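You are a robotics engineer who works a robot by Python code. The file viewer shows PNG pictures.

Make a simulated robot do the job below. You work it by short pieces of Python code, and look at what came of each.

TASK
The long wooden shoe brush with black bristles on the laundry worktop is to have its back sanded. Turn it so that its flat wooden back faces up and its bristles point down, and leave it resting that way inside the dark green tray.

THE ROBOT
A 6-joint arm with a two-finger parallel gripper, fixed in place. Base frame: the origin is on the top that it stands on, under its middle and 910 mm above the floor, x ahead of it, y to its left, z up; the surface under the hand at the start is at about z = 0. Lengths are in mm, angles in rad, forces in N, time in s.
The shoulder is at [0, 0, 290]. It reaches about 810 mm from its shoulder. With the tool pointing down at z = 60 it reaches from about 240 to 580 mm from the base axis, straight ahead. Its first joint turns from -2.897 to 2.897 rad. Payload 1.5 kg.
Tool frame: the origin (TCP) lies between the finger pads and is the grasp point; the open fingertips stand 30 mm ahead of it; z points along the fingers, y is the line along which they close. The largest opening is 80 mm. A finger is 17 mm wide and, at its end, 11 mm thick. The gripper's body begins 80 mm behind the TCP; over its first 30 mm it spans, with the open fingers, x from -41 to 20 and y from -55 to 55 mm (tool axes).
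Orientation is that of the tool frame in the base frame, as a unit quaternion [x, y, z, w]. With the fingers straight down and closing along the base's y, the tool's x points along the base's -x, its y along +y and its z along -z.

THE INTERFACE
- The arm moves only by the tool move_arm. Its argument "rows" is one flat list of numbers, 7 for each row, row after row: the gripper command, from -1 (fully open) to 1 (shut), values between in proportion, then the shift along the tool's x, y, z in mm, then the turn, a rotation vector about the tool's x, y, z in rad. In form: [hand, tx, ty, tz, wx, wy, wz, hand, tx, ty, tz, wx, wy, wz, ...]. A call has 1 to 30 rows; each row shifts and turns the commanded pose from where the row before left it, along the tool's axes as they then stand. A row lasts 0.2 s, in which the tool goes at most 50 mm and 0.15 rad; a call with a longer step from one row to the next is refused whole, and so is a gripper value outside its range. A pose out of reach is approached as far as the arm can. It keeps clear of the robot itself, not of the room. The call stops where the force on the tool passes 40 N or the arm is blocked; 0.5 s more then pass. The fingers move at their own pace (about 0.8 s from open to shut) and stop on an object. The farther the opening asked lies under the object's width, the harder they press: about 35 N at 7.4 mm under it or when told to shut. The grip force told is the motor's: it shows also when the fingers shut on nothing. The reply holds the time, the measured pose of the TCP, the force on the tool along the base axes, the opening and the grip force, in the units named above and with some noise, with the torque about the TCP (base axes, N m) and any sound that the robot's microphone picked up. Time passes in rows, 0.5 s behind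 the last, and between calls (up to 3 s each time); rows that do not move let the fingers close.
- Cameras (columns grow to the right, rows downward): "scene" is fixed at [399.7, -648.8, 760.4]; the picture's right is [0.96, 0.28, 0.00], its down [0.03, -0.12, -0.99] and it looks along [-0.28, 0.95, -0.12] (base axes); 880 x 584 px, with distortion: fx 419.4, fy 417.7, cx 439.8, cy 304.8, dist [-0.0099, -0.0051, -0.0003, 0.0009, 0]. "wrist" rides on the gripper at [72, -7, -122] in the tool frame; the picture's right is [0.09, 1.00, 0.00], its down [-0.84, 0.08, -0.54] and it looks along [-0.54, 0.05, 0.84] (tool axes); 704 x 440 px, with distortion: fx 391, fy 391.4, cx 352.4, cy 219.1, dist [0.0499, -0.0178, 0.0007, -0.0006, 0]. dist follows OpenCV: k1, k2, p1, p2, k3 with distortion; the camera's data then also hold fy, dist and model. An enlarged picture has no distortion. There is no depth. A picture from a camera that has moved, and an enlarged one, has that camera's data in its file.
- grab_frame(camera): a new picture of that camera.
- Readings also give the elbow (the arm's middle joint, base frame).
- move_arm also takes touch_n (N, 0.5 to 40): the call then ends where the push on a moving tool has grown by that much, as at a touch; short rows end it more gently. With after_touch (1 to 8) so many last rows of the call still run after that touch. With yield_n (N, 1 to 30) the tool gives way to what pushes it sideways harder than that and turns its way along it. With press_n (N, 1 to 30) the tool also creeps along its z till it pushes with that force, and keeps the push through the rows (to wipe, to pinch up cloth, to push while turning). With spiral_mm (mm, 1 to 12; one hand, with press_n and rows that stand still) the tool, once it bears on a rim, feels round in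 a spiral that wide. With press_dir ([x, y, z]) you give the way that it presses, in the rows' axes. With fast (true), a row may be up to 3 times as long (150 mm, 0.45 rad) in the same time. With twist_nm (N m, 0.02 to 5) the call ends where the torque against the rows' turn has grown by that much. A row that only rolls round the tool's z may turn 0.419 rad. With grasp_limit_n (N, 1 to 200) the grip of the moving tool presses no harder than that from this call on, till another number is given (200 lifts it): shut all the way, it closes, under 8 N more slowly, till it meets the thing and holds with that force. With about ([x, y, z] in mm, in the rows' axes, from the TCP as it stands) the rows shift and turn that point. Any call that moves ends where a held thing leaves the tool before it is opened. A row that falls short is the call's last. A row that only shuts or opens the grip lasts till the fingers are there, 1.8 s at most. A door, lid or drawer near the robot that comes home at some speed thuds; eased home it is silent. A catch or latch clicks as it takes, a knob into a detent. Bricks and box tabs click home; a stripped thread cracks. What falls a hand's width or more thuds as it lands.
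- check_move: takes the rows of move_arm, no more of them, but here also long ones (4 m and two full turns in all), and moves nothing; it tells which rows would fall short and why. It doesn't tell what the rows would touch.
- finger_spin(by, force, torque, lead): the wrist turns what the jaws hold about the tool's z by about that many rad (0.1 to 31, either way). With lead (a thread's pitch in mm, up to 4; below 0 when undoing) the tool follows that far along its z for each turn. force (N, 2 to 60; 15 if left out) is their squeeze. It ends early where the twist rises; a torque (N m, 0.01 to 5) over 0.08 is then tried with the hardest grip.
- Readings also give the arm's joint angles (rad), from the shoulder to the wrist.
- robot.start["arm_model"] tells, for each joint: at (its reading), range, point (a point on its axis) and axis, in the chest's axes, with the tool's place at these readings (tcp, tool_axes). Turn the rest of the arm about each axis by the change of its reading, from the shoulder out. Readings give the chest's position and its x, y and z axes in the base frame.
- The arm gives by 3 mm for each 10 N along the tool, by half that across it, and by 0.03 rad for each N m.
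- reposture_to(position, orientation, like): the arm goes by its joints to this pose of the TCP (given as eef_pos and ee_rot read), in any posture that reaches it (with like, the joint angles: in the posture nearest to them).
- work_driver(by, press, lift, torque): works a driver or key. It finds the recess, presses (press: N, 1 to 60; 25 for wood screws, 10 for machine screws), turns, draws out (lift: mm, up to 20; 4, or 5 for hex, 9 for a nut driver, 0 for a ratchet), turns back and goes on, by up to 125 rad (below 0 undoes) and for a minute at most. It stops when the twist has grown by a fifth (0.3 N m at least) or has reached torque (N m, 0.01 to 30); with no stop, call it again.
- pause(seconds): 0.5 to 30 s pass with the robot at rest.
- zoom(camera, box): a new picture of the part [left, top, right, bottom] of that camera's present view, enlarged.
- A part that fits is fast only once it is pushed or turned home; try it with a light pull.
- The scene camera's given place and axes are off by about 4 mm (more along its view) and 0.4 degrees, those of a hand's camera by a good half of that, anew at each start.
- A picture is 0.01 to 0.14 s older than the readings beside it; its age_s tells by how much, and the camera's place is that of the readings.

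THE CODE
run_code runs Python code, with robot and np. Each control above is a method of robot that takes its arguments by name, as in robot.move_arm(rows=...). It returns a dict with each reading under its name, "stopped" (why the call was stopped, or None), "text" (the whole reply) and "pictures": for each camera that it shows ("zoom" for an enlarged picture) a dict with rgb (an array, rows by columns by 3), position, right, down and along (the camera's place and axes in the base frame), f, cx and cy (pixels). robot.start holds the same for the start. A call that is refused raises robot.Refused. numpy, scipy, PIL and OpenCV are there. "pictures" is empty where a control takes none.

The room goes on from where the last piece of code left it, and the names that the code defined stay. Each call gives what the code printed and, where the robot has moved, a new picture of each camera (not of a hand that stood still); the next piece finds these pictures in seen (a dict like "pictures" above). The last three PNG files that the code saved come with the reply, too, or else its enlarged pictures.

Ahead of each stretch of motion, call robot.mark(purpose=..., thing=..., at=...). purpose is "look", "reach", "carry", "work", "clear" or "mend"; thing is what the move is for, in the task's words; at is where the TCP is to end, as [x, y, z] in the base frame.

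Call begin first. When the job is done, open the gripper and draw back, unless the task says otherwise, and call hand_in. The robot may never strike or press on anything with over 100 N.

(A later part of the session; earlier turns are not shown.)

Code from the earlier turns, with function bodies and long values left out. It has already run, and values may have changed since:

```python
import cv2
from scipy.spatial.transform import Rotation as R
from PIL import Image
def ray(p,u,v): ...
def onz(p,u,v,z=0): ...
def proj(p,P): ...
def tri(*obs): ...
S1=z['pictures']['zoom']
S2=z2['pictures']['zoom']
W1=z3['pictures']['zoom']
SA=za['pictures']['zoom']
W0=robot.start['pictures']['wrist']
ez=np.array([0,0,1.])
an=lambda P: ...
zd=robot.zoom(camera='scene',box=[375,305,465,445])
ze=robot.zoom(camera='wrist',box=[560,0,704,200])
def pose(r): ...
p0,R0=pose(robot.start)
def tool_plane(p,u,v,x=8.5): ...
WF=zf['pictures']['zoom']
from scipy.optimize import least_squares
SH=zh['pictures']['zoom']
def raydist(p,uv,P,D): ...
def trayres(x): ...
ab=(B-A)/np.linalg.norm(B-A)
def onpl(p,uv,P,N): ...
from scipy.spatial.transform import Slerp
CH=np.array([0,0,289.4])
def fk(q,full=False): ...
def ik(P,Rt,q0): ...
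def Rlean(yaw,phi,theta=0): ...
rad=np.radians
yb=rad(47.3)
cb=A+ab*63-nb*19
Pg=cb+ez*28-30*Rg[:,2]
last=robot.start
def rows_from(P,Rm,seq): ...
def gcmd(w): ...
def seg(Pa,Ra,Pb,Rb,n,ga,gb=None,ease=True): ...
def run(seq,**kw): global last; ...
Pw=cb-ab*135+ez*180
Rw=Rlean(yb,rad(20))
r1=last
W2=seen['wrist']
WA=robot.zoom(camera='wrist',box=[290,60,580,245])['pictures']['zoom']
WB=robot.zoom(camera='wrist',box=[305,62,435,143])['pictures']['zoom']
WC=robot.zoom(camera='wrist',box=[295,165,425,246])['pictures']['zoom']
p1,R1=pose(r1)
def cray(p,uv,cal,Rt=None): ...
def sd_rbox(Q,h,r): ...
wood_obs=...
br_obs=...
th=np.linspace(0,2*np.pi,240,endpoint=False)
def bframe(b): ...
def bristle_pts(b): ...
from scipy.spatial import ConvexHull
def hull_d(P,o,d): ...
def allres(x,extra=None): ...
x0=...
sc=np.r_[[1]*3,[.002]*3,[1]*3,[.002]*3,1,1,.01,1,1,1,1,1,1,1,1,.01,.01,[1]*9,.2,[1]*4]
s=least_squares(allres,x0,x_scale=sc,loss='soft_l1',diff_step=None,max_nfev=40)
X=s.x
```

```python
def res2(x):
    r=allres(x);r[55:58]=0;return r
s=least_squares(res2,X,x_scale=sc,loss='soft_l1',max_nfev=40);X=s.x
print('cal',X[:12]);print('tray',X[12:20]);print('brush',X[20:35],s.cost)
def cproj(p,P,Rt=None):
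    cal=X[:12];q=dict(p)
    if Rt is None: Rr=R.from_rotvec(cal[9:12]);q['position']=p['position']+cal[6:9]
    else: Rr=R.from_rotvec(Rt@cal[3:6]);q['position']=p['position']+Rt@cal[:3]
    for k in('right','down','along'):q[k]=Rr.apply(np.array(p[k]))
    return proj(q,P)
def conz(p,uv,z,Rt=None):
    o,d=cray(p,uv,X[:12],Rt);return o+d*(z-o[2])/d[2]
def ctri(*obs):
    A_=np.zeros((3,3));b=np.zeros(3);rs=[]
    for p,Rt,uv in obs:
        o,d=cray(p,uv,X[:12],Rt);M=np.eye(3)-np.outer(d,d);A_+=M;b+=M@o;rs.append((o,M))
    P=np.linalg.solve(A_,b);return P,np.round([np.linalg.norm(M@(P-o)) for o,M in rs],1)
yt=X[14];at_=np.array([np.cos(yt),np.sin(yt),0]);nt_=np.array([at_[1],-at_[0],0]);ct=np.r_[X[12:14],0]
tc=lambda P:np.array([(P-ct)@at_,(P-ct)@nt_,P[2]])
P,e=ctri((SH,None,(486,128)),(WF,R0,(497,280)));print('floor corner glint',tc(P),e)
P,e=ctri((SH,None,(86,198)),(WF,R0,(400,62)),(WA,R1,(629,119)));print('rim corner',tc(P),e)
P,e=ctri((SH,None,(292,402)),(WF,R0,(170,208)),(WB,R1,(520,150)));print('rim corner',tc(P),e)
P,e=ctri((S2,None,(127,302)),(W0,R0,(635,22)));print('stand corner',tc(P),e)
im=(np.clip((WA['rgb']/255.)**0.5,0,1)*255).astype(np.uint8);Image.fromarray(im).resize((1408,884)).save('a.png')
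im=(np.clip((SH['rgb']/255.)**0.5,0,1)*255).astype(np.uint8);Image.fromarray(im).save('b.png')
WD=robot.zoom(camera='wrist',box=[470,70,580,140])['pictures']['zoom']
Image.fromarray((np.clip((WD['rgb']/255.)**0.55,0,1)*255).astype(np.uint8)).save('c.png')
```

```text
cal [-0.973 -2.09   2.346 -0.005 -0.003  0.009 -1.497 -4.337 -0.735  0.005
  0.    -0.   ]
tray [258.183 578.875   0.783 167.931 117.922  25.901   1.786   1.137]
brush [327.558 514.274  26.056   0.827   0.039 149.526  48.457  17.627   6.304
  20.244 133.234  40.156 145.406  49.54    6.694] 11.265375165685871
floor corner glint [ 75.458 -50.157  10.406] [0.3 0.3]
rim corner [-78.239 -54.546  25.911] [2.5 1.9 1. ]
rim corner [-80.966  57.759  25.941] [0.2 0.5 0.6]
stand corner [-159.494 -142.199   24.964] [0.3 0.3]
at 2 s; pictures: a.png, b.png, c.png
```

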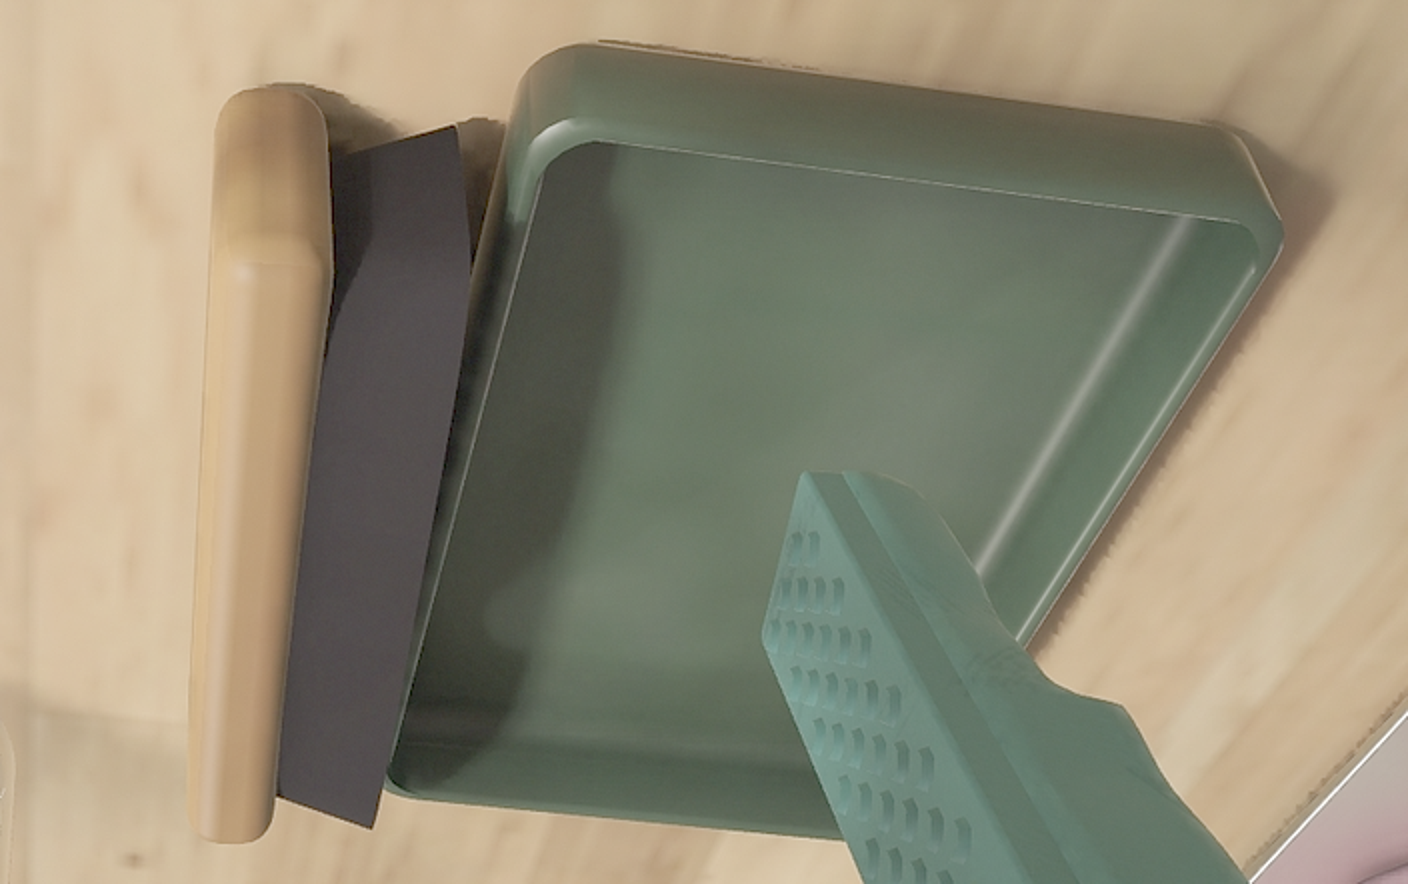

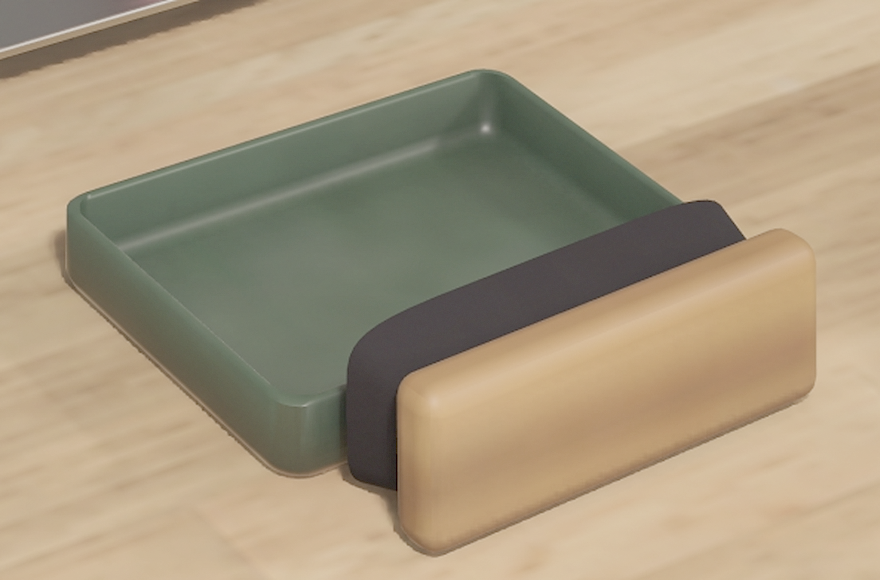

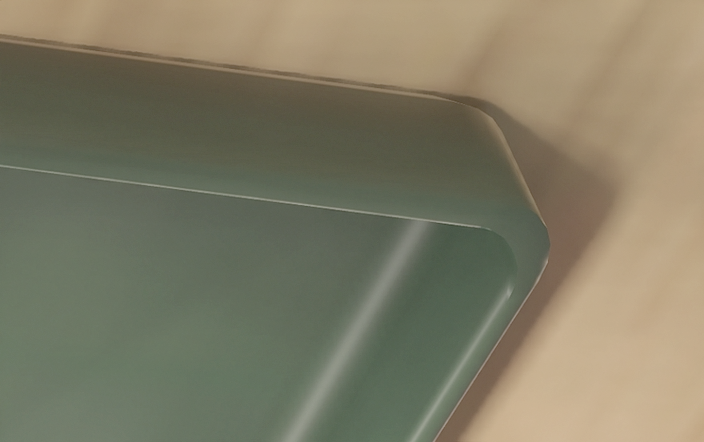

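```python
b=X[20:35];cw,Mb=bframe(b);yb=b[3];ab=Mb[:,0];z0=X[18]
PHI=rad(45)
Rg=Rlean(yb,PHI,0.03)
tip=cw-Mb[:,2]*10.1-ab*17+Mb[:,1]*10.5
Pg=tip-30*Rg[:,2];print('tip',tip,'Pg',Pg)
for uv in [(95,355),(612,381),(52,323),(14,378)]:print(tool_plane(W0,*uv,x=20),tool_plane(W0,*uv,x=11))
def place_pose(Pg,Rg,beta,npiv=35,zfloor=5,apiv=0):
    Mg=R.from_rotvec(-ab*0.03).as_matrix()@np.c_[ab,ez,np.cross(ab,ez)]
    piv=cw-Mg[:,2]*29-Mg[:,1]*24.3
    pt=Rg.T@(piv-Pg);Rf=Rlean(yt,PHI,np.pi/2-beta)
    return ct+nt_*npiv+at_*apiv+ez*zfloor-Rf@pt,Rf
Pf,Rf=place_pose(Pg,Rg,rad(28))
q,e=ik(Pf,Rf,np.array([-1.45,1.4,0,.8,-1.7,1.4,.5]));pts=fk(q,True)[2]
print(Pf,q,e,tc(pts[5]),np.linalg.norm(pts[5]-CH))
P,e=ctri((S2,None,(127,302)),(W0,R0,(635,22)))
for nm,uv in dict(blueFront=(165,277),blueL=(124,255),blueR=(200,257)).items():print(nm,tc(conz(S2,uv,25)))
Ppre=Pg-Rg[:,2]*22+ez*12
P,Rm=pose(last)
seq=seg(P,Rm,Ppre,Rg,10,-1,gcmd(62))
q=np.array(last['joint angles'])
for Pn,Rn,g in seq:
    q,e=ik(Pn,Rn,q);print(q,round(e,2))
print(robot.check_move(rows=rows_from(P,Rm,seq+[(Pg,Rg,1),(Pg+ez*40,Rg,1),(Pf+ez*30,Rf,1),(Pf,Rf,1)]))['text'])
```

```text
tip [308.324 508.864  36.157] Pg [293.499 493.677  57.361]
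[ 20.    -37.894 -81.641] [ 11.    -43.621 -74.95 ]
[ 20.     41.703 -80.698] [ 11.     49.752 -73.843]
[ 20.    -47.207 -76.188] [ 11.    -54.547 -68.553]
[ 20.    -46.114 -85.835] [ 11.    -53.264 -79.87 ]
[227.194 555.838  47.861] [-1.543  1.552 -0.     0.657 -1.8    1.552  0.495] 6.3379865534178335e-09 [-197.287 -146.07   122.522] 568.3964913611351
blueFront [ -94.164 -168.171   25.   ]
blueL [-112.121 -235.831   25.   ]
blueR [ -33.374 -187.823   25.   ]
[-1.118  0.49   0.     1.784 -0.367  0.601  0.303] 0.0
[-1.121  0.511 -0.     1.797 -0.407  0.524  0.382] 0.0
[-1.124  0.54   0.     1.81  -0.484  0.435  0.503] 0.0
[-1.126  0.575  0.     1.82  -0.631  0.344  0.694] 0.0
[-1.129  0.617  0.     1.827 -0.903  0.267  1.003] 0.0
[-1.131  0.662  0.     1.828 -1.337  0.227  1.456] 0.0
[-1.133  0.709  0.     1.824 -1.804  0.24   1.916] 0.0
[-1.134  0.754  0.     1.815 -2.132  0.286  2.219] 0.0
[-1.135  0.793  0.     1.804 -2.324  0.339  2.383] 0.0
[-1.135  0.823  0.     1.794 -2.43   0.382  2.466] 0.0
would fall short: row 13, 14 (row 13: the arm would meet the robot's body; short by 37.0 mm and 0.419 rad; no clear posture reaches the last pose from here; it does with the tool turned by [0.035, 0.489, 0.175] rad about the base axes)
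at 2 s; pictures: scene, wrist
```

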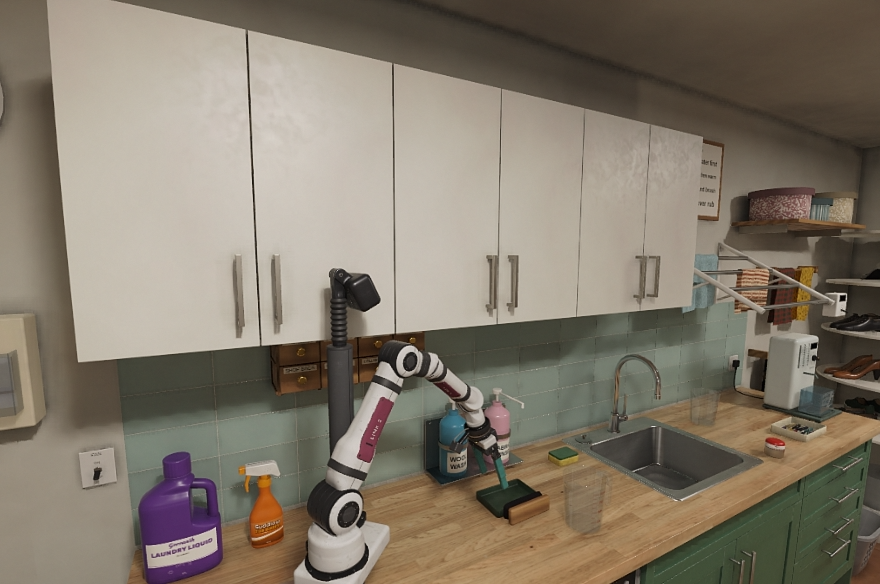

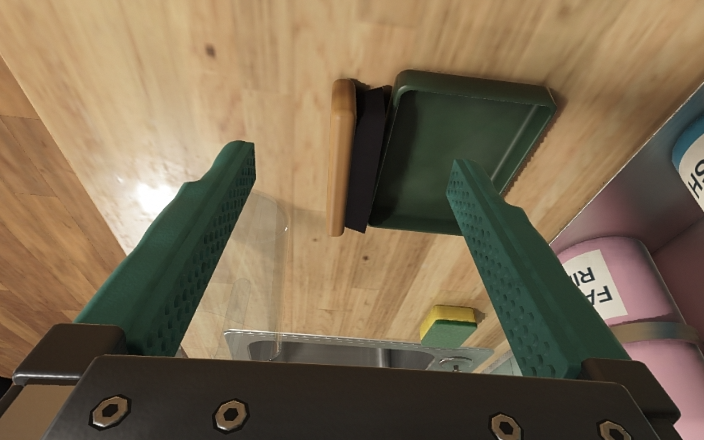

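```python
zz=robot.zoom(camera='scene',box=[260,330,520,584])
P,Rm=pose(last)
def chk(seq):
    P,Rm=pose(last);return robot.check_move(rows=rows_from(P,Rm,seq))['text']
for phi in (35,45,55,62,70):
    PHI=rad(phi);Rg_=Rlean(yb,PHI,0.03);Pg_=tip-30*Rg_[:,2]
    Pf_,Rf_=place_pose(Pg_,Rg_,rad(30));q,e=ik(Pf_,Rf_,np.array([-1.45,1.4,0,.8,-1.7,1.4,.5]))
    print(phi,q,round(e,1),chk([(Pg_,Rg_,1),(Pg_+ez*40,Rg_,1),(Pf_+ez*30,Rf_,1),(Pf_,Rf_,1)]))
PHI=rad(45)
for dq in (0.05,0.1,0.15,0.2,0.3):
    Rz=R.from_rotvec(-ez*dq).as_matrix()
    print(dq,chk([(Pg,Rg,1),(Pg+ez*40,Rg,1),(Rz@Pf+ez*30,Rz@Rf,1),(Rz@Pf,Rz@Rf,1)]))
```

```text
35 [-1.527  1.718  0.     0.207 -1.689  1.732  0.137] 11.5 would fall short: row 3, 4 (row 3: the arm would meet the robot's body; short by 36.0 mm and 0.384 rad; no clear posture reaches the last pose from here)
45 [-1.537  1.511  0.     0.723 -1.78   1.513  0.556] 0.0 would fall short: row 3, 4 (row 3: the arm would meet the robot's body; short by 36.0 mm and 0.401 rad; no clear posture reaches the last pose from here; it does with the tool turned by [0.035, 0.489, 0.192] rad about the base axes)
55 [-1.533  1.398  0.     1.067 -1.991  1.387  0.906] 0.0 would fall short: row 3, 4 (row 3: the arm would meet the robot's body; short by 34.0 mm and 0.401 rad; no clear posture reaches the last pose from here; it does with the tool turned by [-0.052, 0.471, 0.209] rad about the base axes)
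62 [-1.521  1.365  0.     1.226 -2.18   1.371  1.101] 0.0 would fall short: row 1, 2, 3, 4 (row 1: joint 4 at its end (1 is at the shoulder); short by 21.0 mm and 0.087 rad; no clear posture reaches the last pose from here; it does with the tool turned by [-0.105, 0.454, 0.227] rad about the base axes)
70 [-1.496  1.353  0.     1.363 -2.42   1.411  1.277] 0.0 would fall short: row 1, 2, 3, 4 (row 1: joint 4 at its end (1 is at the shoulder); short by 43.0 mm and 0.227 rad; no clear posture reaches the last pose from here; it does with the tool turned by [0.0, 0.087, 0.244] rad about the base axes)
0.05 would fall short: row 3, 4 (row 3: the arm would meet the robot's body; short by 21.0 mm and 0.332 rad; no clear posture reaches the last pose from here; it does with the tool turned by [0.052, 0.489, 0.175] rad about the base axes)
0.1 would fall short: row 3, 4 (row 3: the arm would meet the robot's body; short by 8.0 mm and 0.209 rad; no clear posture reaches the last pose from here; it does with the tool turned by [0.035, 0.244, 0.087] rad about the base axes)
0.15 every row is in reach
0.2 every row is in reach
0.3 every row is in reach
at 2 s; pictures: scene, wrist, 021_zoom.png
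```

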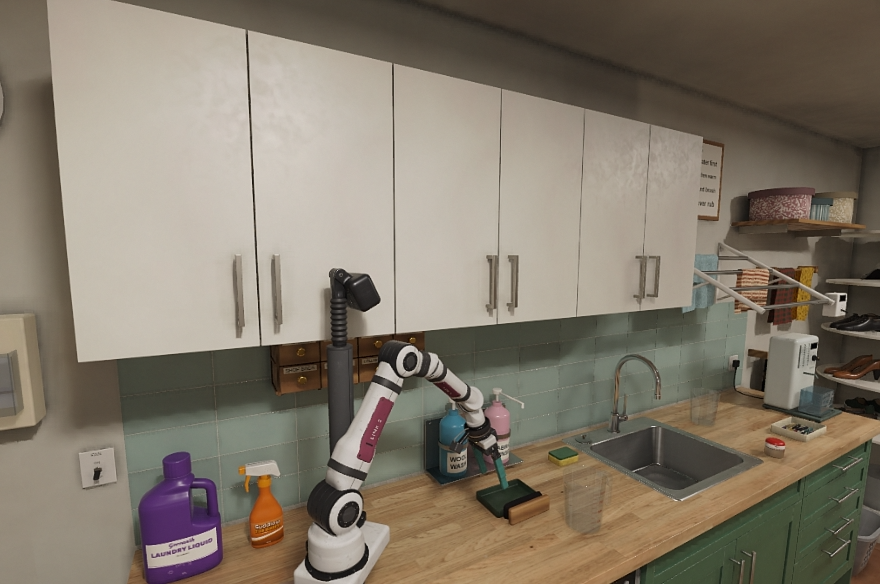

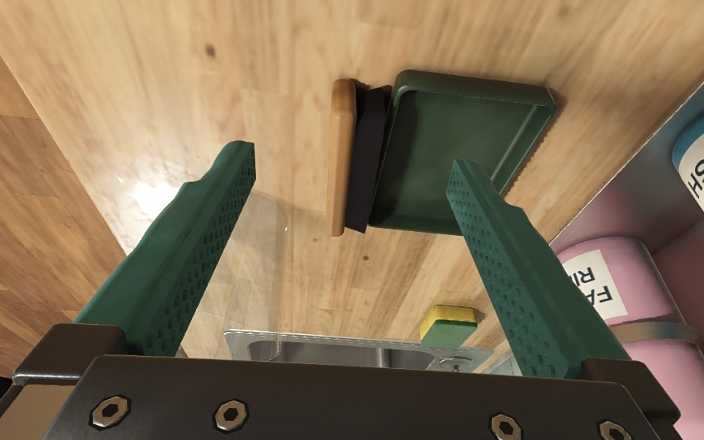

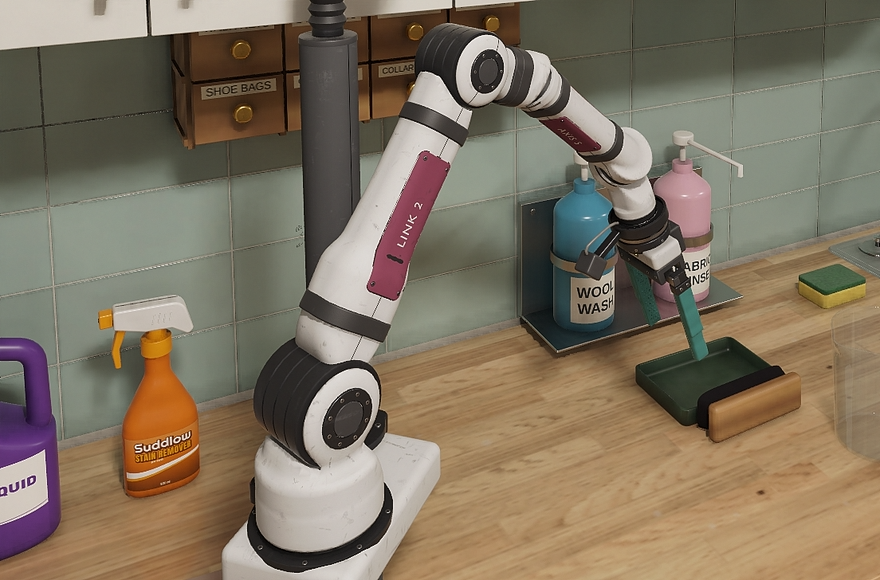

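```python
PHI=rad(32)
Rg=Rlean(yb,PHI,0.03)
tip=cw-Mb[:,2]*10.1+ab*4+Mb[:,1]*8.5
Pg=tip-30*Rg[:,2];print(tip,Pg)
NP=19;ZF=5.5
def hand2d(u,zz,thh,a_t=4):
    Rr=Rlean(yt,PHI,thh);return ct+at_*a_t+nt_*(NP-u)+ez*(ZF+zz)-30*Rr[:,2],Rr
def push_pose(thb,thh,w,s_c=28):
    up=s_c*np.array([np.sin(thb),np.cos(thb)])+38*np.array([-np.cos(thb),np.sin(thb)])
    m=up+w/2*np.array([np.cos(thh),-np.sin(thh)])+8.5*np.sin(PHI)*np.array([np.sin(thh),np.cos(thh)])
    return hand2d(m[0],m[1],thh)
qg,e=ik(Pg,Rg,np.array(last['joint angles']));print('grasp',qg)
for t in (30,33,36,39):
    Pf,Rf=place_pose(Pg,Rg,rad(90-t),npiv=NP,zfloor=ZF);q,e=ik(Pf,Rf,np.array([-1.4,1.3,0,.8,-1.5,1.,.8]))
    print('set',t,q,round(np.linalg.norm(fk(q,True)[2][5]-CH)),chk([(Pg,Rg,1),(Pg+ez*40,Rg,1),(Pf+ez*35,Rf,1),(Pf,Rf,1)])[:110])
for t in (24,26,28,30,32):
    Pf,Rf=push_pose(rad(58),rad(t),45);q,e=ik(Pf,Rf,np.array([-1.4,1.3,0,.8,-1.5,1.,.8]))
    print('push',t,q,round(np.linalg.norm(fk(q,True)[2][5]-CH)),chk([(Pg,Rg,1),(Pg+ez*40,Rg,1),(Pf+ez*35,Rf,1),(Pf,Rf,1)])[:110])
```

```text
[322.592 524.272  34.158] [311.272 513.084  59.588]
grasp [-1.086  0.991 -0.     1.373 -0.682  0.333  0.7  ]
set 30 [-1.387  1.316  0.     0.745 -1.195  1.205  0.567] 562 every row is in reach
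set 33 [-1.404  1.375  0.     0.641 -1.237  1.296  0.497] 569 every row is in reach
set 36 [-1.42   1.453 -0.     0.502 -1.282  1.401  0.403] 577 would fall short: row 3, 4 (row 3: the arm would meet the robot's body; short by 4.0 mm and 0.035 rad; no clea
set 39 [-1.435  1.606  0.     0.207 -1.341  1.564  0.219] 583 would fall short: row 3, 4 (row 3: the arm would meet the robot's body; short by 10.0 mm and 0.07 rad; no clea
push 24 [-1.395  1.302 -0.     0.719 -1.095  1.16   0.574] 564 every row is in reach
push 26 [-1.405  1.337 -0.     0.66  -1.125  1.216  0.536] 568 every row is in reach
push 28 [-1.414  1.377 -0.     0.591 -1.155  1.276  0.491] 572 would fall short: row 4 (row 4: the arm would meet the robot's body; short by 33.0 mm and 0.017 rad; no clear 
push 30 [-1.423  1.425 -0.     0.507 -1.187  1.342  0.437] 577 would fall short: row 3, 4 (row 3: the arm would meet the robot's body; short by 6.0 mm and 0.035 rad; no clea
push 32 [-1.432  1.49  -0.     0.387 -1.221  1.423  0.361] 581 would fall short: row 3, 4 (row 3: the arm would meet the robot's body; short by 10.0 mm and 0.052 rad; no cle
at 2 s; pictures: scene, wrist
```

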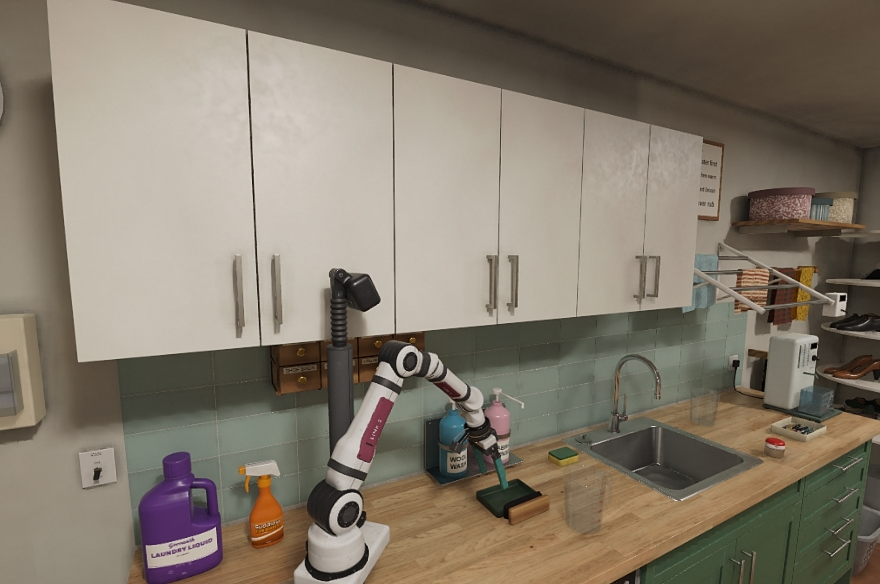

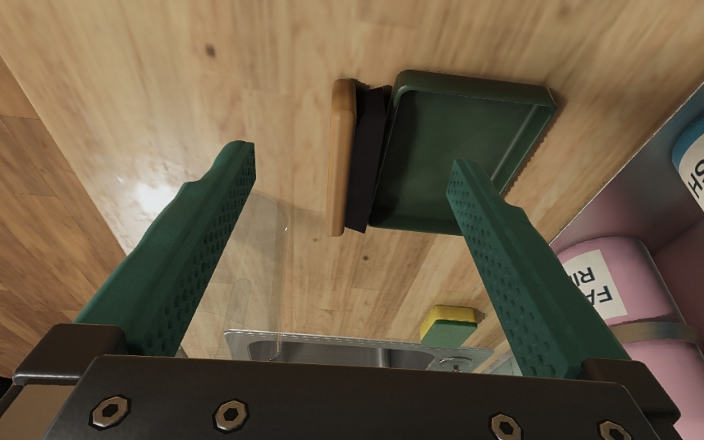

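```python
SD=zd['pictures']['zoom']
def cpl(p,uv,P,N,Rt=None):
    o,d=cray(p,uv,X[:12],Rt);return o+d*((P-o)@N)/(d@N)
Pf,Rf=push_pose(rad(58),rad(24),45)
for a0 in (-90,-75,-60):
    sp=cpl(SD,(673,467),ct+at_*a0,at_);hd=cpl(SD,(579,388),ct+at_*a0,at_)
    print(a0,'spout',tc(sp),'head',tc(hd),'in tool',Rf.T@(sp-Pf))
print('wrist',tc(Pf-225*Rf[:,2]))
```

```text
-90 spout [-90.    -46.651 273.015] head [ -90.    -182.996  290.908] in tool [ -37.991  -55.487 -208.184]
-75 spout [-75.    -69.105 262.285] head [ -75.    -208.457  280.571] in tool [ -50.357  -30.61  -199.667]
-60 spout [-60.    -91.559 251.554] head [ -60.    -233.917  270.235] in tool [ -62.722   -5.732 -191.15 ]
wrist [-131.129  -94.953  245.083]
at 2 s; pictures: none, as the robot has not moved
```

```python
SE=robot.zoom(camera='scene',box=[415,378,545,492])['pictures']['zoom']
WE=ze['pictures']['zoom']
WG=robot.zoom(camera='wrist',box=[520,60,704,440])['pictures']['zoom']
def cyl(obs,x0):
    def f(x):
        r=[]
        for p,Rt,uv in obs:
            o,d=cray(p,uv,X[:12],Rt);c=np.cross(d,ez);c/=np.linalg.norm(c);r.append(abs((o-np.r_[x[:2],0])@c)-x[2])
        return r
    s=least_squares(f,x0);return s.x,np.round(s.fun,1)
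c0=ct-75*at_-210*nt_
xb,e=cyl([(S2,None,(123,140)),(S2,None,(124,240)),(S2,None,(201,140)),(S2,None,(200,240)),(WE,R0,(700,16)),(WE,R0,(700,210)),(W2,R1,(700,207))],np.r_[c0[:2],42]);print(tc(np.r_[xb[:2],0]),xb[2],e)
cbl=np.r_[xb[:2],0]
hd=cpl(SD,(579,390),cbl,np.array([-.28,.95,0]));print('head',tc(hd))
for uv in [(590,398),(673,446)]:print('level',tc(conz(SD,uv,hd[2])),'in plane',tc(cpl(SD,uv,hd,at_)))
print('stand edge',tc(conz(S2,(127,302),25)),tc(conz(S2,(362,232),25)),tc(conz(S2,(80,258),25)))
```

```text
[ -83.478 -193.216    0.   ] 43.31383542260219 [ 3.6  2.3  1.8  1.7 -5.7 -4.2  0.6]
head [ -83.85  -193.418  285.003]
level [ -85.638 -173.042  285.003] in plane [ -83.85  -176.031  283.764]
level [-84.38  -55.39  285.003] in plane [-83.85  -56.182 284.637]
stand edge [-159.213 -142.21    25.   ] [ 180.023 -143.185   25.   ] [-162.373 -254.848   25.   ]
at 2 s; pictures: 043_zoom.png, 044_zoom.png
```

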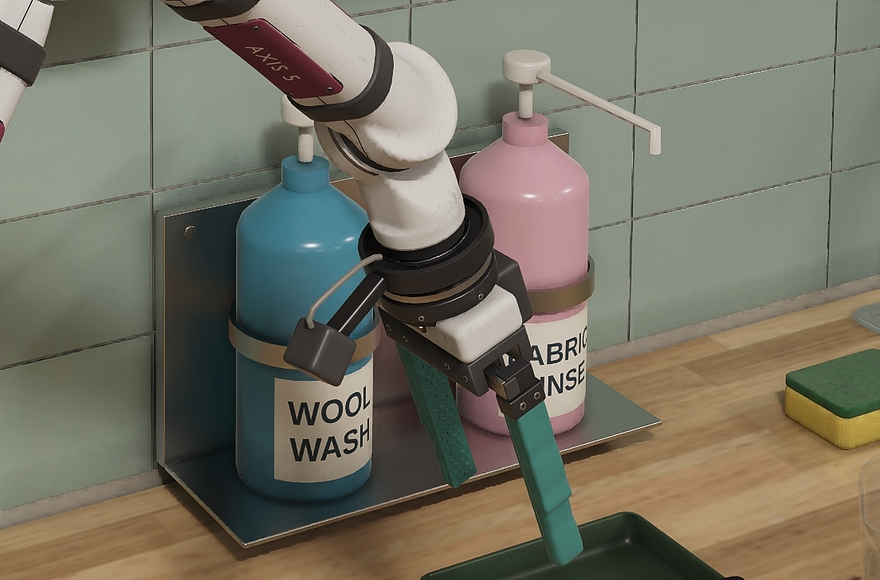

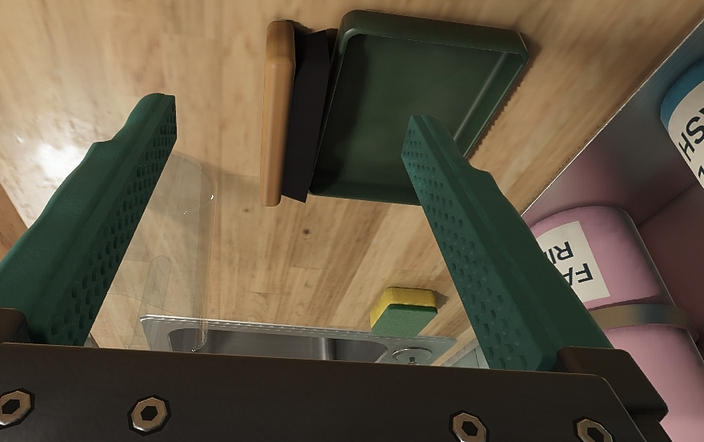

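```python
T=lambda a,n,z:ct+at_*a+nt_*n+ez*z
spout=np.array([T(-81,n,281) for n in np.linspace(-195,-58,30)]+[T(-81,-60,266)])
def segd(Ps,A_,B_):
    u=np.clip((Ps-A_)@(B_-A_)/((B_-A_)@(B_-A_)),0,1);return np.linalg.norm(Ps-A_-u[:,None]*(B_-A_),axis=1).min()
def clear(q):
    P,Rt,pts=fk(q,True);zt=Rt[:,2]
    return min(segd(spout,P-80*zt,P-155*zt)-42,segd(spout,P-150*zt,pts[5])-26,segd(spout,pts[5],pts[4])-36)
def bez(Ps,u):
    Ps=[np.array(p,float) for p in Ps]
    while len(Ps)>1:Ps=[a+(b_-a)*u for a,b_ in zip(Ps,Ps[1:])]
    return Ps[0]
for phi in (36,39,42):
    PHI=rad(phi);Rg=Rlean(yb,PHI,0.03)
    tip=cw-Mb[:,2]*10.1+ab*4+Mb[:,1]*(4+8.5*np.sin(PHI));Pg=tip-30*Rg[:,2]
    qg,e=ik(Pg,Rg,np.array([-1.1,.95,0,1.5,-1.5,.25,1.6]))
    Ps,Rs=place_pose(Pg,Rg,rad(60),npiv=NP,zfloor=ZF);Pp,Rp=push_pose(rad(58),rad(23),45)
    wps=[(Pg,Rg),(Pg+ez*35,Rg),(Ps+ez*28,Rs),(Ps,Rs),(Pp,Rp),(T(-70,30,120),Rlean(yt,PHI,rad(12)))]
    q=qg;out=[]
    for (Pa,Ra),(Pb,Rb) in zip(wps,wps[1:]):
        m=[]
        for Pn,Rn,g in seg(Pa,Ra,Pb,Rb,6,1):
            q,e=ik(Pn,Rn,q);m.append(clear(q))
        out.append((round(min(m)),round(q[0],3)))
    print(phi,qg,out)
```

```text
36 [-1.093  0.974  0.     1.454 -1.099  0.24   1.168] [(111, np.float64(-1.093)), (26, np.float64(-1.395)), (30, np.float64(-1.395)), (40, np.float64(-1.4)), (34, np.float64(-1.328))]
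39 [-1.098  0.968 -0.     1.508 -1.587  0.222  1.669] [(115, np.float64(-1.099)), (34, np.float64(-1.4)), (38, np.float64(-1.4)), (49, np.float64(-1.407)), (42, np.float64(-1.336))]
42 [-1.104  0.966  0.     1.557 -2.043  0.259  2.111] [(119, np.float64(-1.104)), (43, np.float64(-1.405)), (46, np.float64(-1.405)), (56, np.float64(-1.413)), (51, np.float64(-1.344))]
at 2 s; pictures: none, as the robot has not moved
```

```python
PHI=rad(39);Rg=Rlean(yb,PHI,0.03)
tip=cw-Mb[:,2]*10.1+ab*4+Mb[:,1]*(4+8.5*np.sin(PHI));Pg=tip-30*Rg[:,2]
Ppre=Pg-Rg[:,2]*22+ez*10
P,Rm=pose(last)
robot.mark(purpose='reach',thing='wooden shoe brush',at=list(map(float,Pg)))
r2=run(seg(P,Rm,Ppre,Rg,8,-1,gcmd(62)));print(Ppre,R.from_matrix(Rg).as_quat())
```

```text
clock: 4.6
eef_pos: [299.3, 503.2, 85.3]
ee_rot: [-0.382, 0.861, 0.122, 0.312]
contact_force: [-0.3, -0.3, -0.8]
ft_torque: [0.01, -0.01, 0.0]
grip_width: 61.0
finger_force: 0.1
joint angles: [-1.11, 0.874, 0.0, 1.59, -1.532, 0.232, 1.62]
elbow: [110.7, 223.4, 462.4]
joints allow a turn about the tool's z of: [1.396, -4.712]
chest position: [-0.0, 0.0, 289.4]
chest axes: [[1.0, 0.0, 0.0], [0.0, 1.0, 0.0], [0.0, 0.0, 1.0]]
[299.529 501.022  85.4  ] [-0.384  0.861  0.121  0.311]
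at 5 s; pictures: scene, wrist
```

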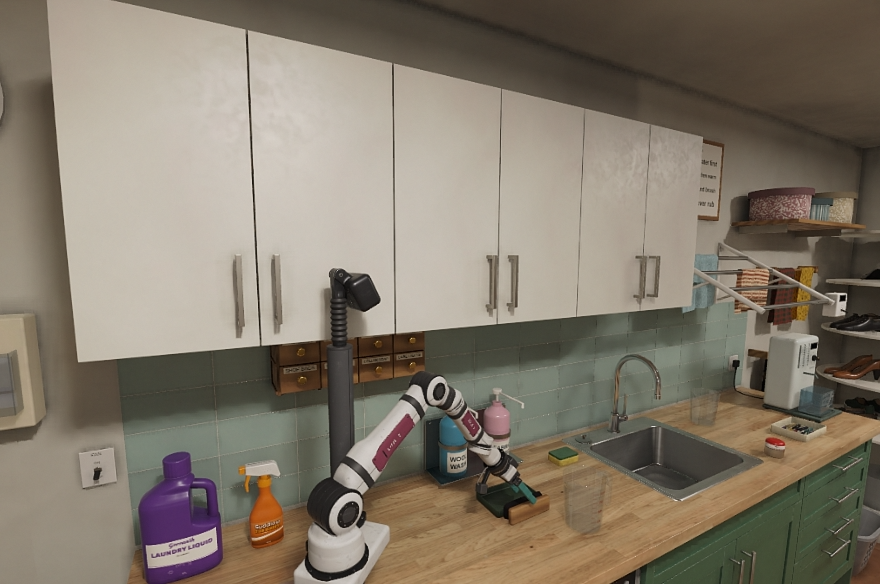

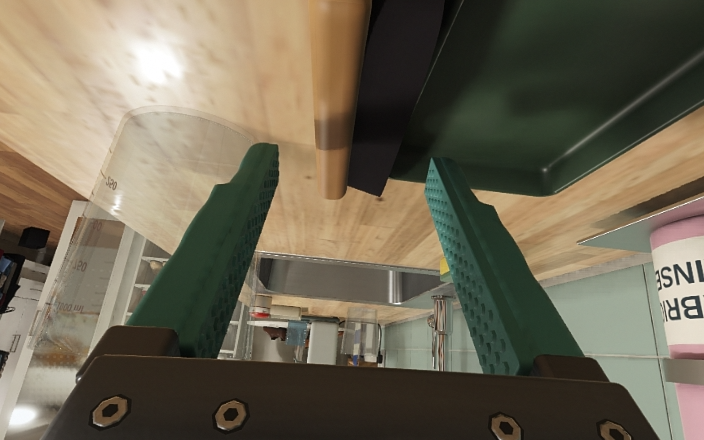

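```python
p2,R2=pose(r2);W3=seen['wrist']
WH=robot.zoom(camera='wrist',box=[280,0,704,265])['pictures']['zoom']
SF=robot.zoom(camera='scene',box=[470,468,560,528])['pictures']['zoom']
def rrect(L,W,r,z):
    out=[]
    for k,(sa,sn) in enumerate([(1,1),(-1,1),(-1,-1),(1,-1)]):
        for t in np.linspace(0,np.pi/2,6)+k*np.pi/2:out.append(T(sa*(L/2-r)+r*np.cos(t),sn*(W/2-r)+r*np.sin(t),z))
    out.append(out[0]);o2=[]
    for a_,b_ in zip(out,out[1:]):
        n=max(1,int(np.linalg.norm(a_-b_)/5));o2+=[a_+(b_-a_)*i/n for i in range(n)]
    return o2
def over(p,Rt,pts,fn,k=2,g=.6):
    im=cv2.resize((np.clip((p['rgb']/255.)**g,0,1)*255).astype(np.uint8),None,fx=k,fy=k,interpolation=cv2.INTER_CUBIC)
    for col,Ps in pts:
        for P in Ps:
            if (P-p['position'])@p['along']<10:continue
            u=(cproj(p,P,Rt)+.5)*k-.5
            if np.all(np.abs(u)<5000):cv2.circle(im,(int(round(u[0])),int(round(u[1]))),2,col,-1)
    Image.fromarray(im).save(fn)
def ftips(r):
    P,Rt=pose(r);w=r['grip_width']/2
    return [P+Rt@np.array([x,s*(w+y),30]) for x in(-8.5,8.5) for s in(-1,1) for y in(0,10)]
pts=[((255,0,0),rrect(X[15],X[16],9,X[17])),((255,255,0),bristle_pts(X[20:35])[240::3]),((0,0,255),ftips(r2))]
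over(WH,R2,pts,'a.png');over(SF,None,pts,'b.png',k=1)
```

```text
at 5 s; pictures: a.png, b.png
```

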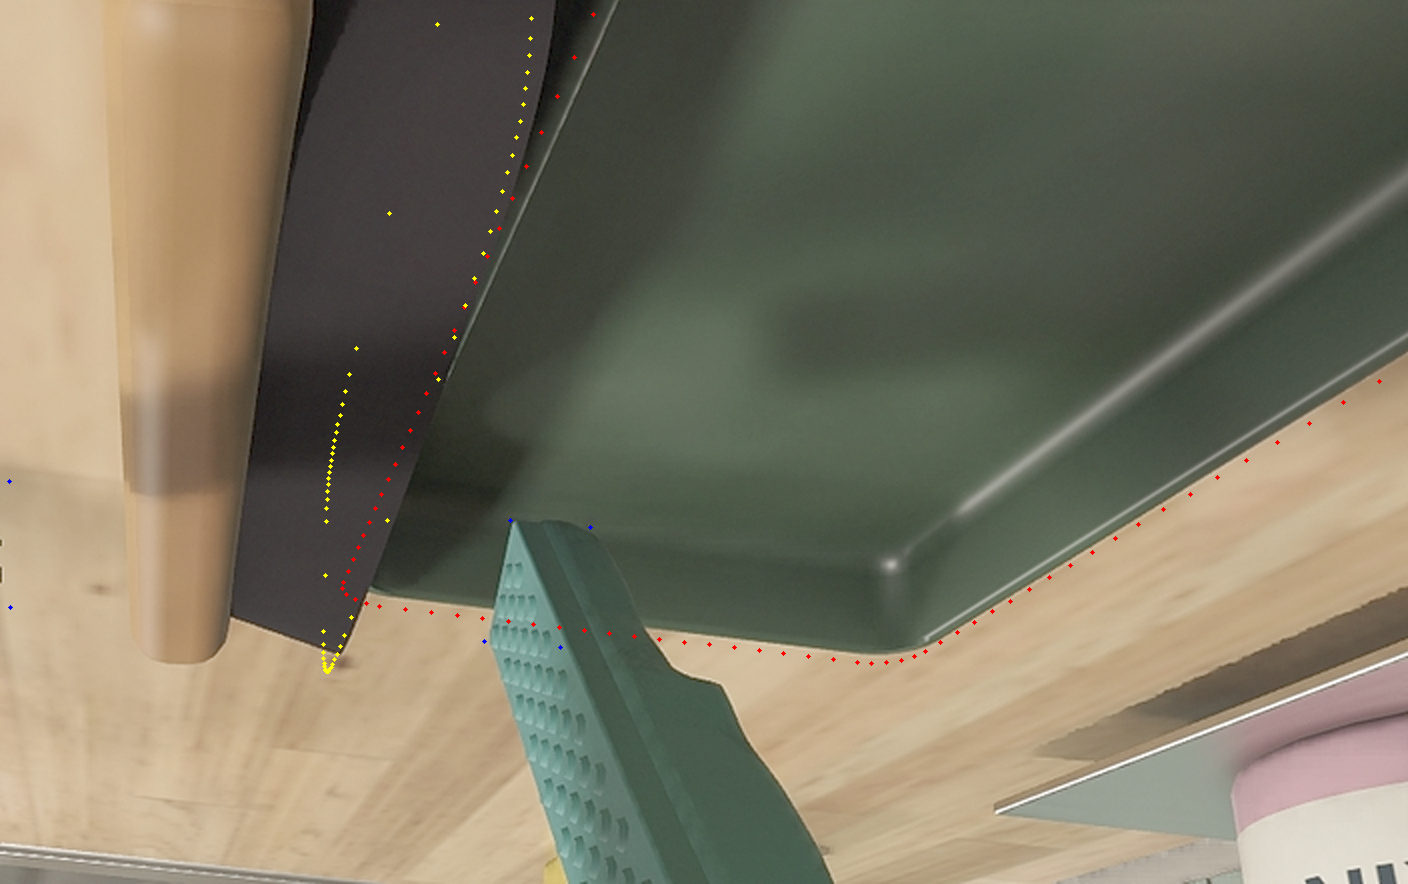

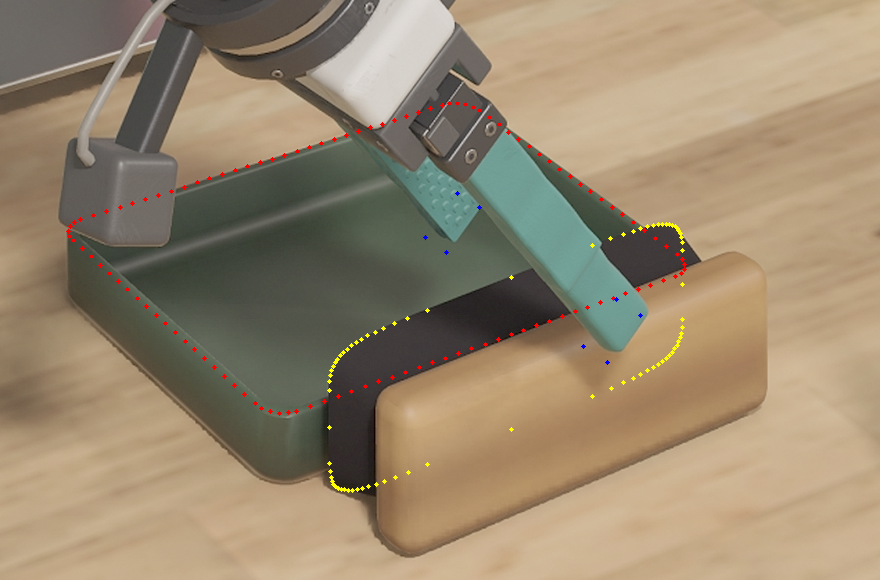

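```python
def res3(x):
    r=list(res2(x));cal=x[:12];cx,cy,yaw,L,W,H,z0,t=x[12:20];b=x[20:35]
    a=np.array([np.cos(yaw),np.sin(yaw),0]);n=np.array([a[1],-a[0],0]);c=np.array([cx,cy,z0])
    h=lambda uv:(uv[0]/2-.25,uv[1]/2-.25)
    def e(pts,P,D):
        for uv in pts:
            o,d=cray(WH,h(uv),cal,R2);cc=np.cross(d,D);r.append((o-P)@cc/np.linalg.norm(cc)/0.6)
    e([(400,595),(660,631),(850,652)],c+a*(L/2-.6)+ez*(H-.6),n)
    e([(950,633),(1170,490),(1400,340)],c-n*(W/2-.6)+ez*(H-.6),a)
    e([(616,5),(535,180),(452,365)],c+n*(W/2-t)+ez*H,a)
    cw,M=bframe(b)
    for uv in [(105,20),(117,320),(132,620),(178,664),(228,630),(267,330),(310,30)]:
        o,d=cray(WH,h(uv),cal,R2);ts=(cw-o)@d+np.linspace(-100,100,801)
        r.append(sd_rbox((o+ts[:,None]*d-cw)@M,b[5:8]/2,b[8]).min()/0.5)
    BP=bristle_pts(b)
    for uv in [(554,20),(535,140),(445,380),(372,587),(340,655),(240,619)]:r.append(hull_d(BP,*cray(WH,h(uv),cal,R2))/0.5)
    for uv,Q in [((456,242),(8.5,30.5,30)),((481,204),(-8.5,30.5,30)),((633,332),(0,-38.5,30))]:
        o,d=cray(SF,uv,cal);r+=list(np.cross(p2+R2@np.array(Q)-o,d)/1.0)
    return np.array(r)
s=least_squares(res3,X,x_scale=sc,loss='soft_l1',max_nfev=40);X=s.x
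print('cal',X[:12]);print('tray',X[12:20]);print('brush',X[20:35],s.cost,np.round(s.fun[-31:],1))
yt=X[14];at_=np.array([np.cos(yt),np.sin(yt),0]);nt_=np.array([at_[1],-at_[0],0]);ct=np.r_[X[12:14],0]
b=X[20:35];cw,Mb=bframe(b);yb=b[3];ab=Mb[:,0];z0=X[18]
print('rim z',X[17]+z0,'brush in tray axes',tc(cw))
P,e=ctri((SH,None,(486,128)),(WF,R0,(497,280)),(WH,R2,(445,282.5)));print('floor corner glint',tc(P),e)
P,e=ctri((S2,None,(362,232)),(WH,R2,(497,406)));print('stand right corner',tc(P),e)
```

```text
cal [-4.067 -2.222  5.267 -0.011  0.004  0.004 -2.872  0.439 -6.263  0.006
 -0.004  0.002]
tray [258.443 583.679   0.787 171.035 121.572  23.313  -1.921   2.967]
brush [327.321 518.04   22.023   0.833   0.043 149.391  47.825  17.425   5.868
  20.321 134.47   37.428 145.531  49.645   6.742] 32.82407960406563 [ 0.8 -0.9 -0.4 -1.1  1.   2.6  0.4  0.5  0.1 -0.1 -0.1 -1.  -1.   0.8
 -0.1  0.1  0.3  1.  -0.2  1.2 -0.  -0.5  1.5 -1.2 -2.3 -0.8 -0.3 -0.3
  0.  -1.9 -3.2]
rim z 21.392185334007134 brush in tray axes [ 2.15  95.121 22.023]
floor corner glint [ 76.202 -52.313   4.793] [0.5 0.4 0.8]
stand right corner [ 180.061 -144.906   20.415] [1. 1.]
at 5 s; pictures: none, as the robot has not moved
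```

```python
cw=cw+np.array([0,-.7,.9]);ct=ct+np.array([0,-.9,0]);z0=-1.0
Rg=Rlean(yb,PHI,0.035)
tip=cw-Mb[:,2]*10.15+ab*4+Mb[:,1]*(4+8.5*np.sin(PHI));Pg=tip-30*Rg[:,2]
print('lowest corner',(Pg+Rg@np.array([8.5,30,30]))[2],Pg)
P,Rm=pose(last)
seq=seg(P,Rm,Pg,Rg,4,gcmd(62))+[(Pg,Rg,1)]
r3=run(seq,grasp_limit_n=22)
SG=robot.zoom(camera='scene',box=[470,468,560,528])['pictures']['zoom']
```

```text
lowest corner 25.426937059869598 [308.905 513.969  55.123]
clock: 7.1
eef_pos: [309.4, 511.3, 56.2]
ee_rot: [-0.387, 0.858, 0.119, 0.315]
contact_force: [0.4, -0.1, 0.3]
ft_torque: [0.05, -0.03, 0.01]
grip_width: 37.6
finger_force: 20.8
joint angles: [-1.101, 0.976, 0.0, 1.504, -1.627, 0.23, 1.698]
elbow: [120.9, 236.0, 432.0]
joints allow a turn about the tool's z of: [1.396, -4.712]
chest position: [-0.0, 0.0, 289.4]
chest axes: [[1.0, 0.0, 0.0], [0.0, 1.0, 0.0], [0.0, 0.0, 1.0]]
at 7 s; pictures: scene, wrist, 050_zoom.png
```

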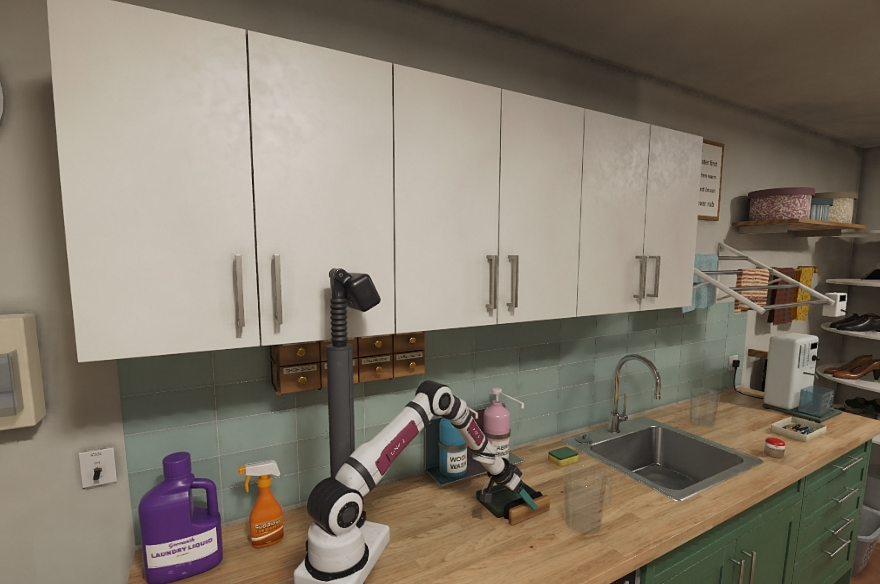

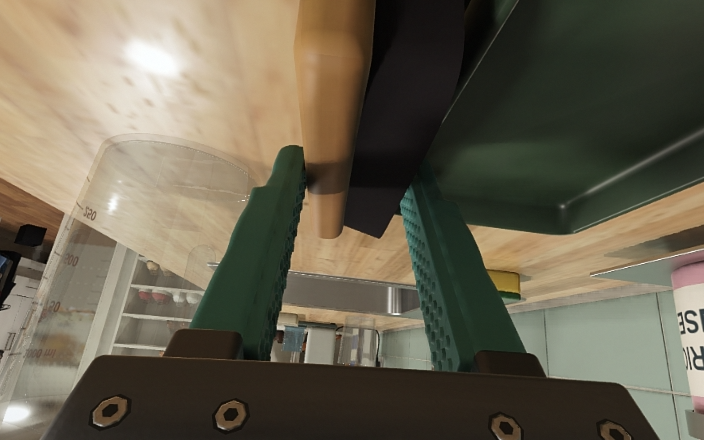

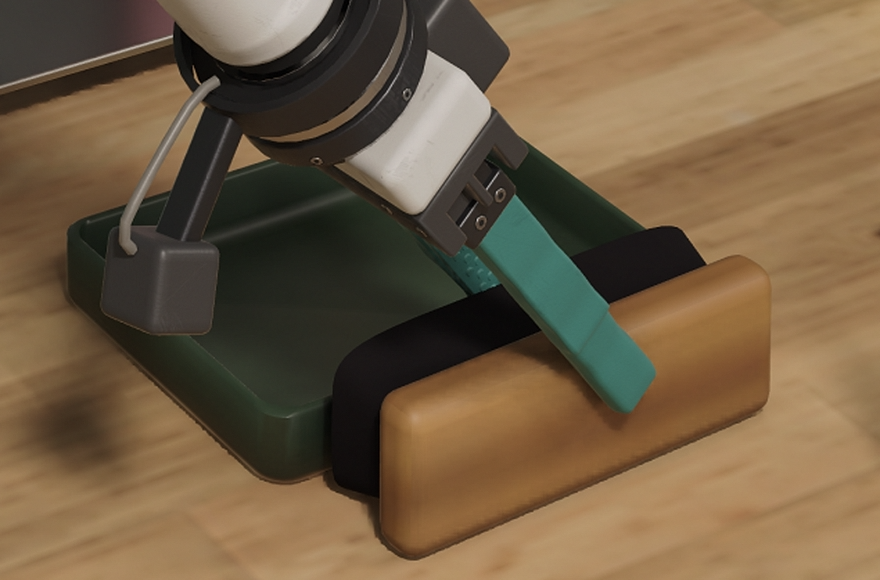

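```python
p3,R3=pose(r3)
# brush frame in the tool
lt=np.array([-np.cos(PHI),0,np.sin(PHI)]);ny=np.array([0,-1.,0])
lt=R3.T@ab;lt[1]=0;lt/=np.linalg.norm(lt);wt=np.cross(ny,lt)
cwt=R3.T@(cw-p3);cwt[1]=-10.15
print(lt,wt,R3@wt,cwt)
pivt=cwt-ny*29-wt*24.3
Mt=np.c_[lt,wt,ny]
def Rbrush(theta): return R.from_rotvec(-at_*theta).as_matrix()@np.c_[at_,ez,nt_]@Mt.T
NP=21;ZF=2.5
Rs=Rbrush(rad(30));Ps=T(0,NP,ZF)-Rs@pivt
corn=np.array([pivt+lt*l+wt*s_+ny*t_ for l in(-75,75) for s_ in(0,48) for t_ in np.linspace(0,38,9)])
sl=Slerp([0,1],R.from_matrix([R3,Rs]));seq=[];N=11;q=np.array(last['joint angles'])
def cp(u):
    w=np.clip((u-.12)/.8,0,1);w=3*w*w-2*w**3
    return bez([p3,p3+ez*58+nt_*3,Ps+ez*62,Ps+ez*13],u),sl(w).as_matrix()
for i in range(1,N+1):
    u=i/N;u=.5*u+.5*(3*u*u-2*u**3);Pn,Rn=cp(u);seq.append((Pn,Rn,1));q,e=ik(Pn,Rn,q)
    print(np.round(tc(Pn+Rn@pivt)),round(clear(q)),q)
md=min(min(np.hypot(max(abs(c[1]-59.3)-1.5,0),max(c[2]-23.5,0)) for c in [tc(Pn+Rn@k) for k in corn]) for Pn,Rn in map(cp,np.linspace(.02,1,60)))
print('rim clearance',md);t_=chk(seq+[(Ps,Rs,1)]);print(t_)
if md>3 and 'every row' in t_:
    robot.mark(purpose='carry',thing='wooden shoe brush',at=list(map(float,Ps)))
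    r4=run(seq);p4,R4=pose(r4);print('pivot',tc(p4+R4@pivt))
    SI=robot.zoom(camera='scene',box=[465,458,555,524])['pictures']['zoom']
```

```text
[-0.774  0.     0.634] [-0.634 -0.    -0.774] [-0.029  0.027  0.999] [  8.516 -10.15   36.475]
[ 1. 69.  7.] 125 [-1.102  0.951  0.     1.514 -1.558  0.23   1.626]
[ 1. 66. 18.] 118 [-1.107  0.926 -0.     1.515 -1.444  0.239  1.51 ]
[ 1. 62. 29.] 105 [-1.129  0.908 -0.     1.502 -1.325  0.286  1.367]
[ 1. 56. 38.] 86 [-1.171  0.907 -0.     1.464 -1.259  0.391  1.24 ]
[ 1. 49. 43.] 63 [-1.227  0.929 -0.     1.397 -1.249  0.539  1.134]
[ 1. 42. 46.] 42 [-1.286  0.976 -0.     1.307 -1.269  0.703  1.036]
[ 0. 35. 44.] 30 [-1.336  1.039 -0.     1.205 -1.301  0.853  0.947]
[ 0. 29. 39.] 29 [-1.373  1.103 -0.     1.111 -1.33   0.964  0.88 ]
[ 0. 25. 32.] 35 [-1.393  1.154 -0.     1.045 -1.348  1.023  0.846]
[ 0. 22. 23.] 43 [-1.399  1.185 -0.     1.017 -1.354  1.033  0.846]
[ 0. 21. 16.] 51 [-1.401  1.204 -0.     1.006 -1.359  1.029  0.858]
rim clearance 0.41879139972950696
every row is in reach
at 7 s; pictures: scene, wrist
```

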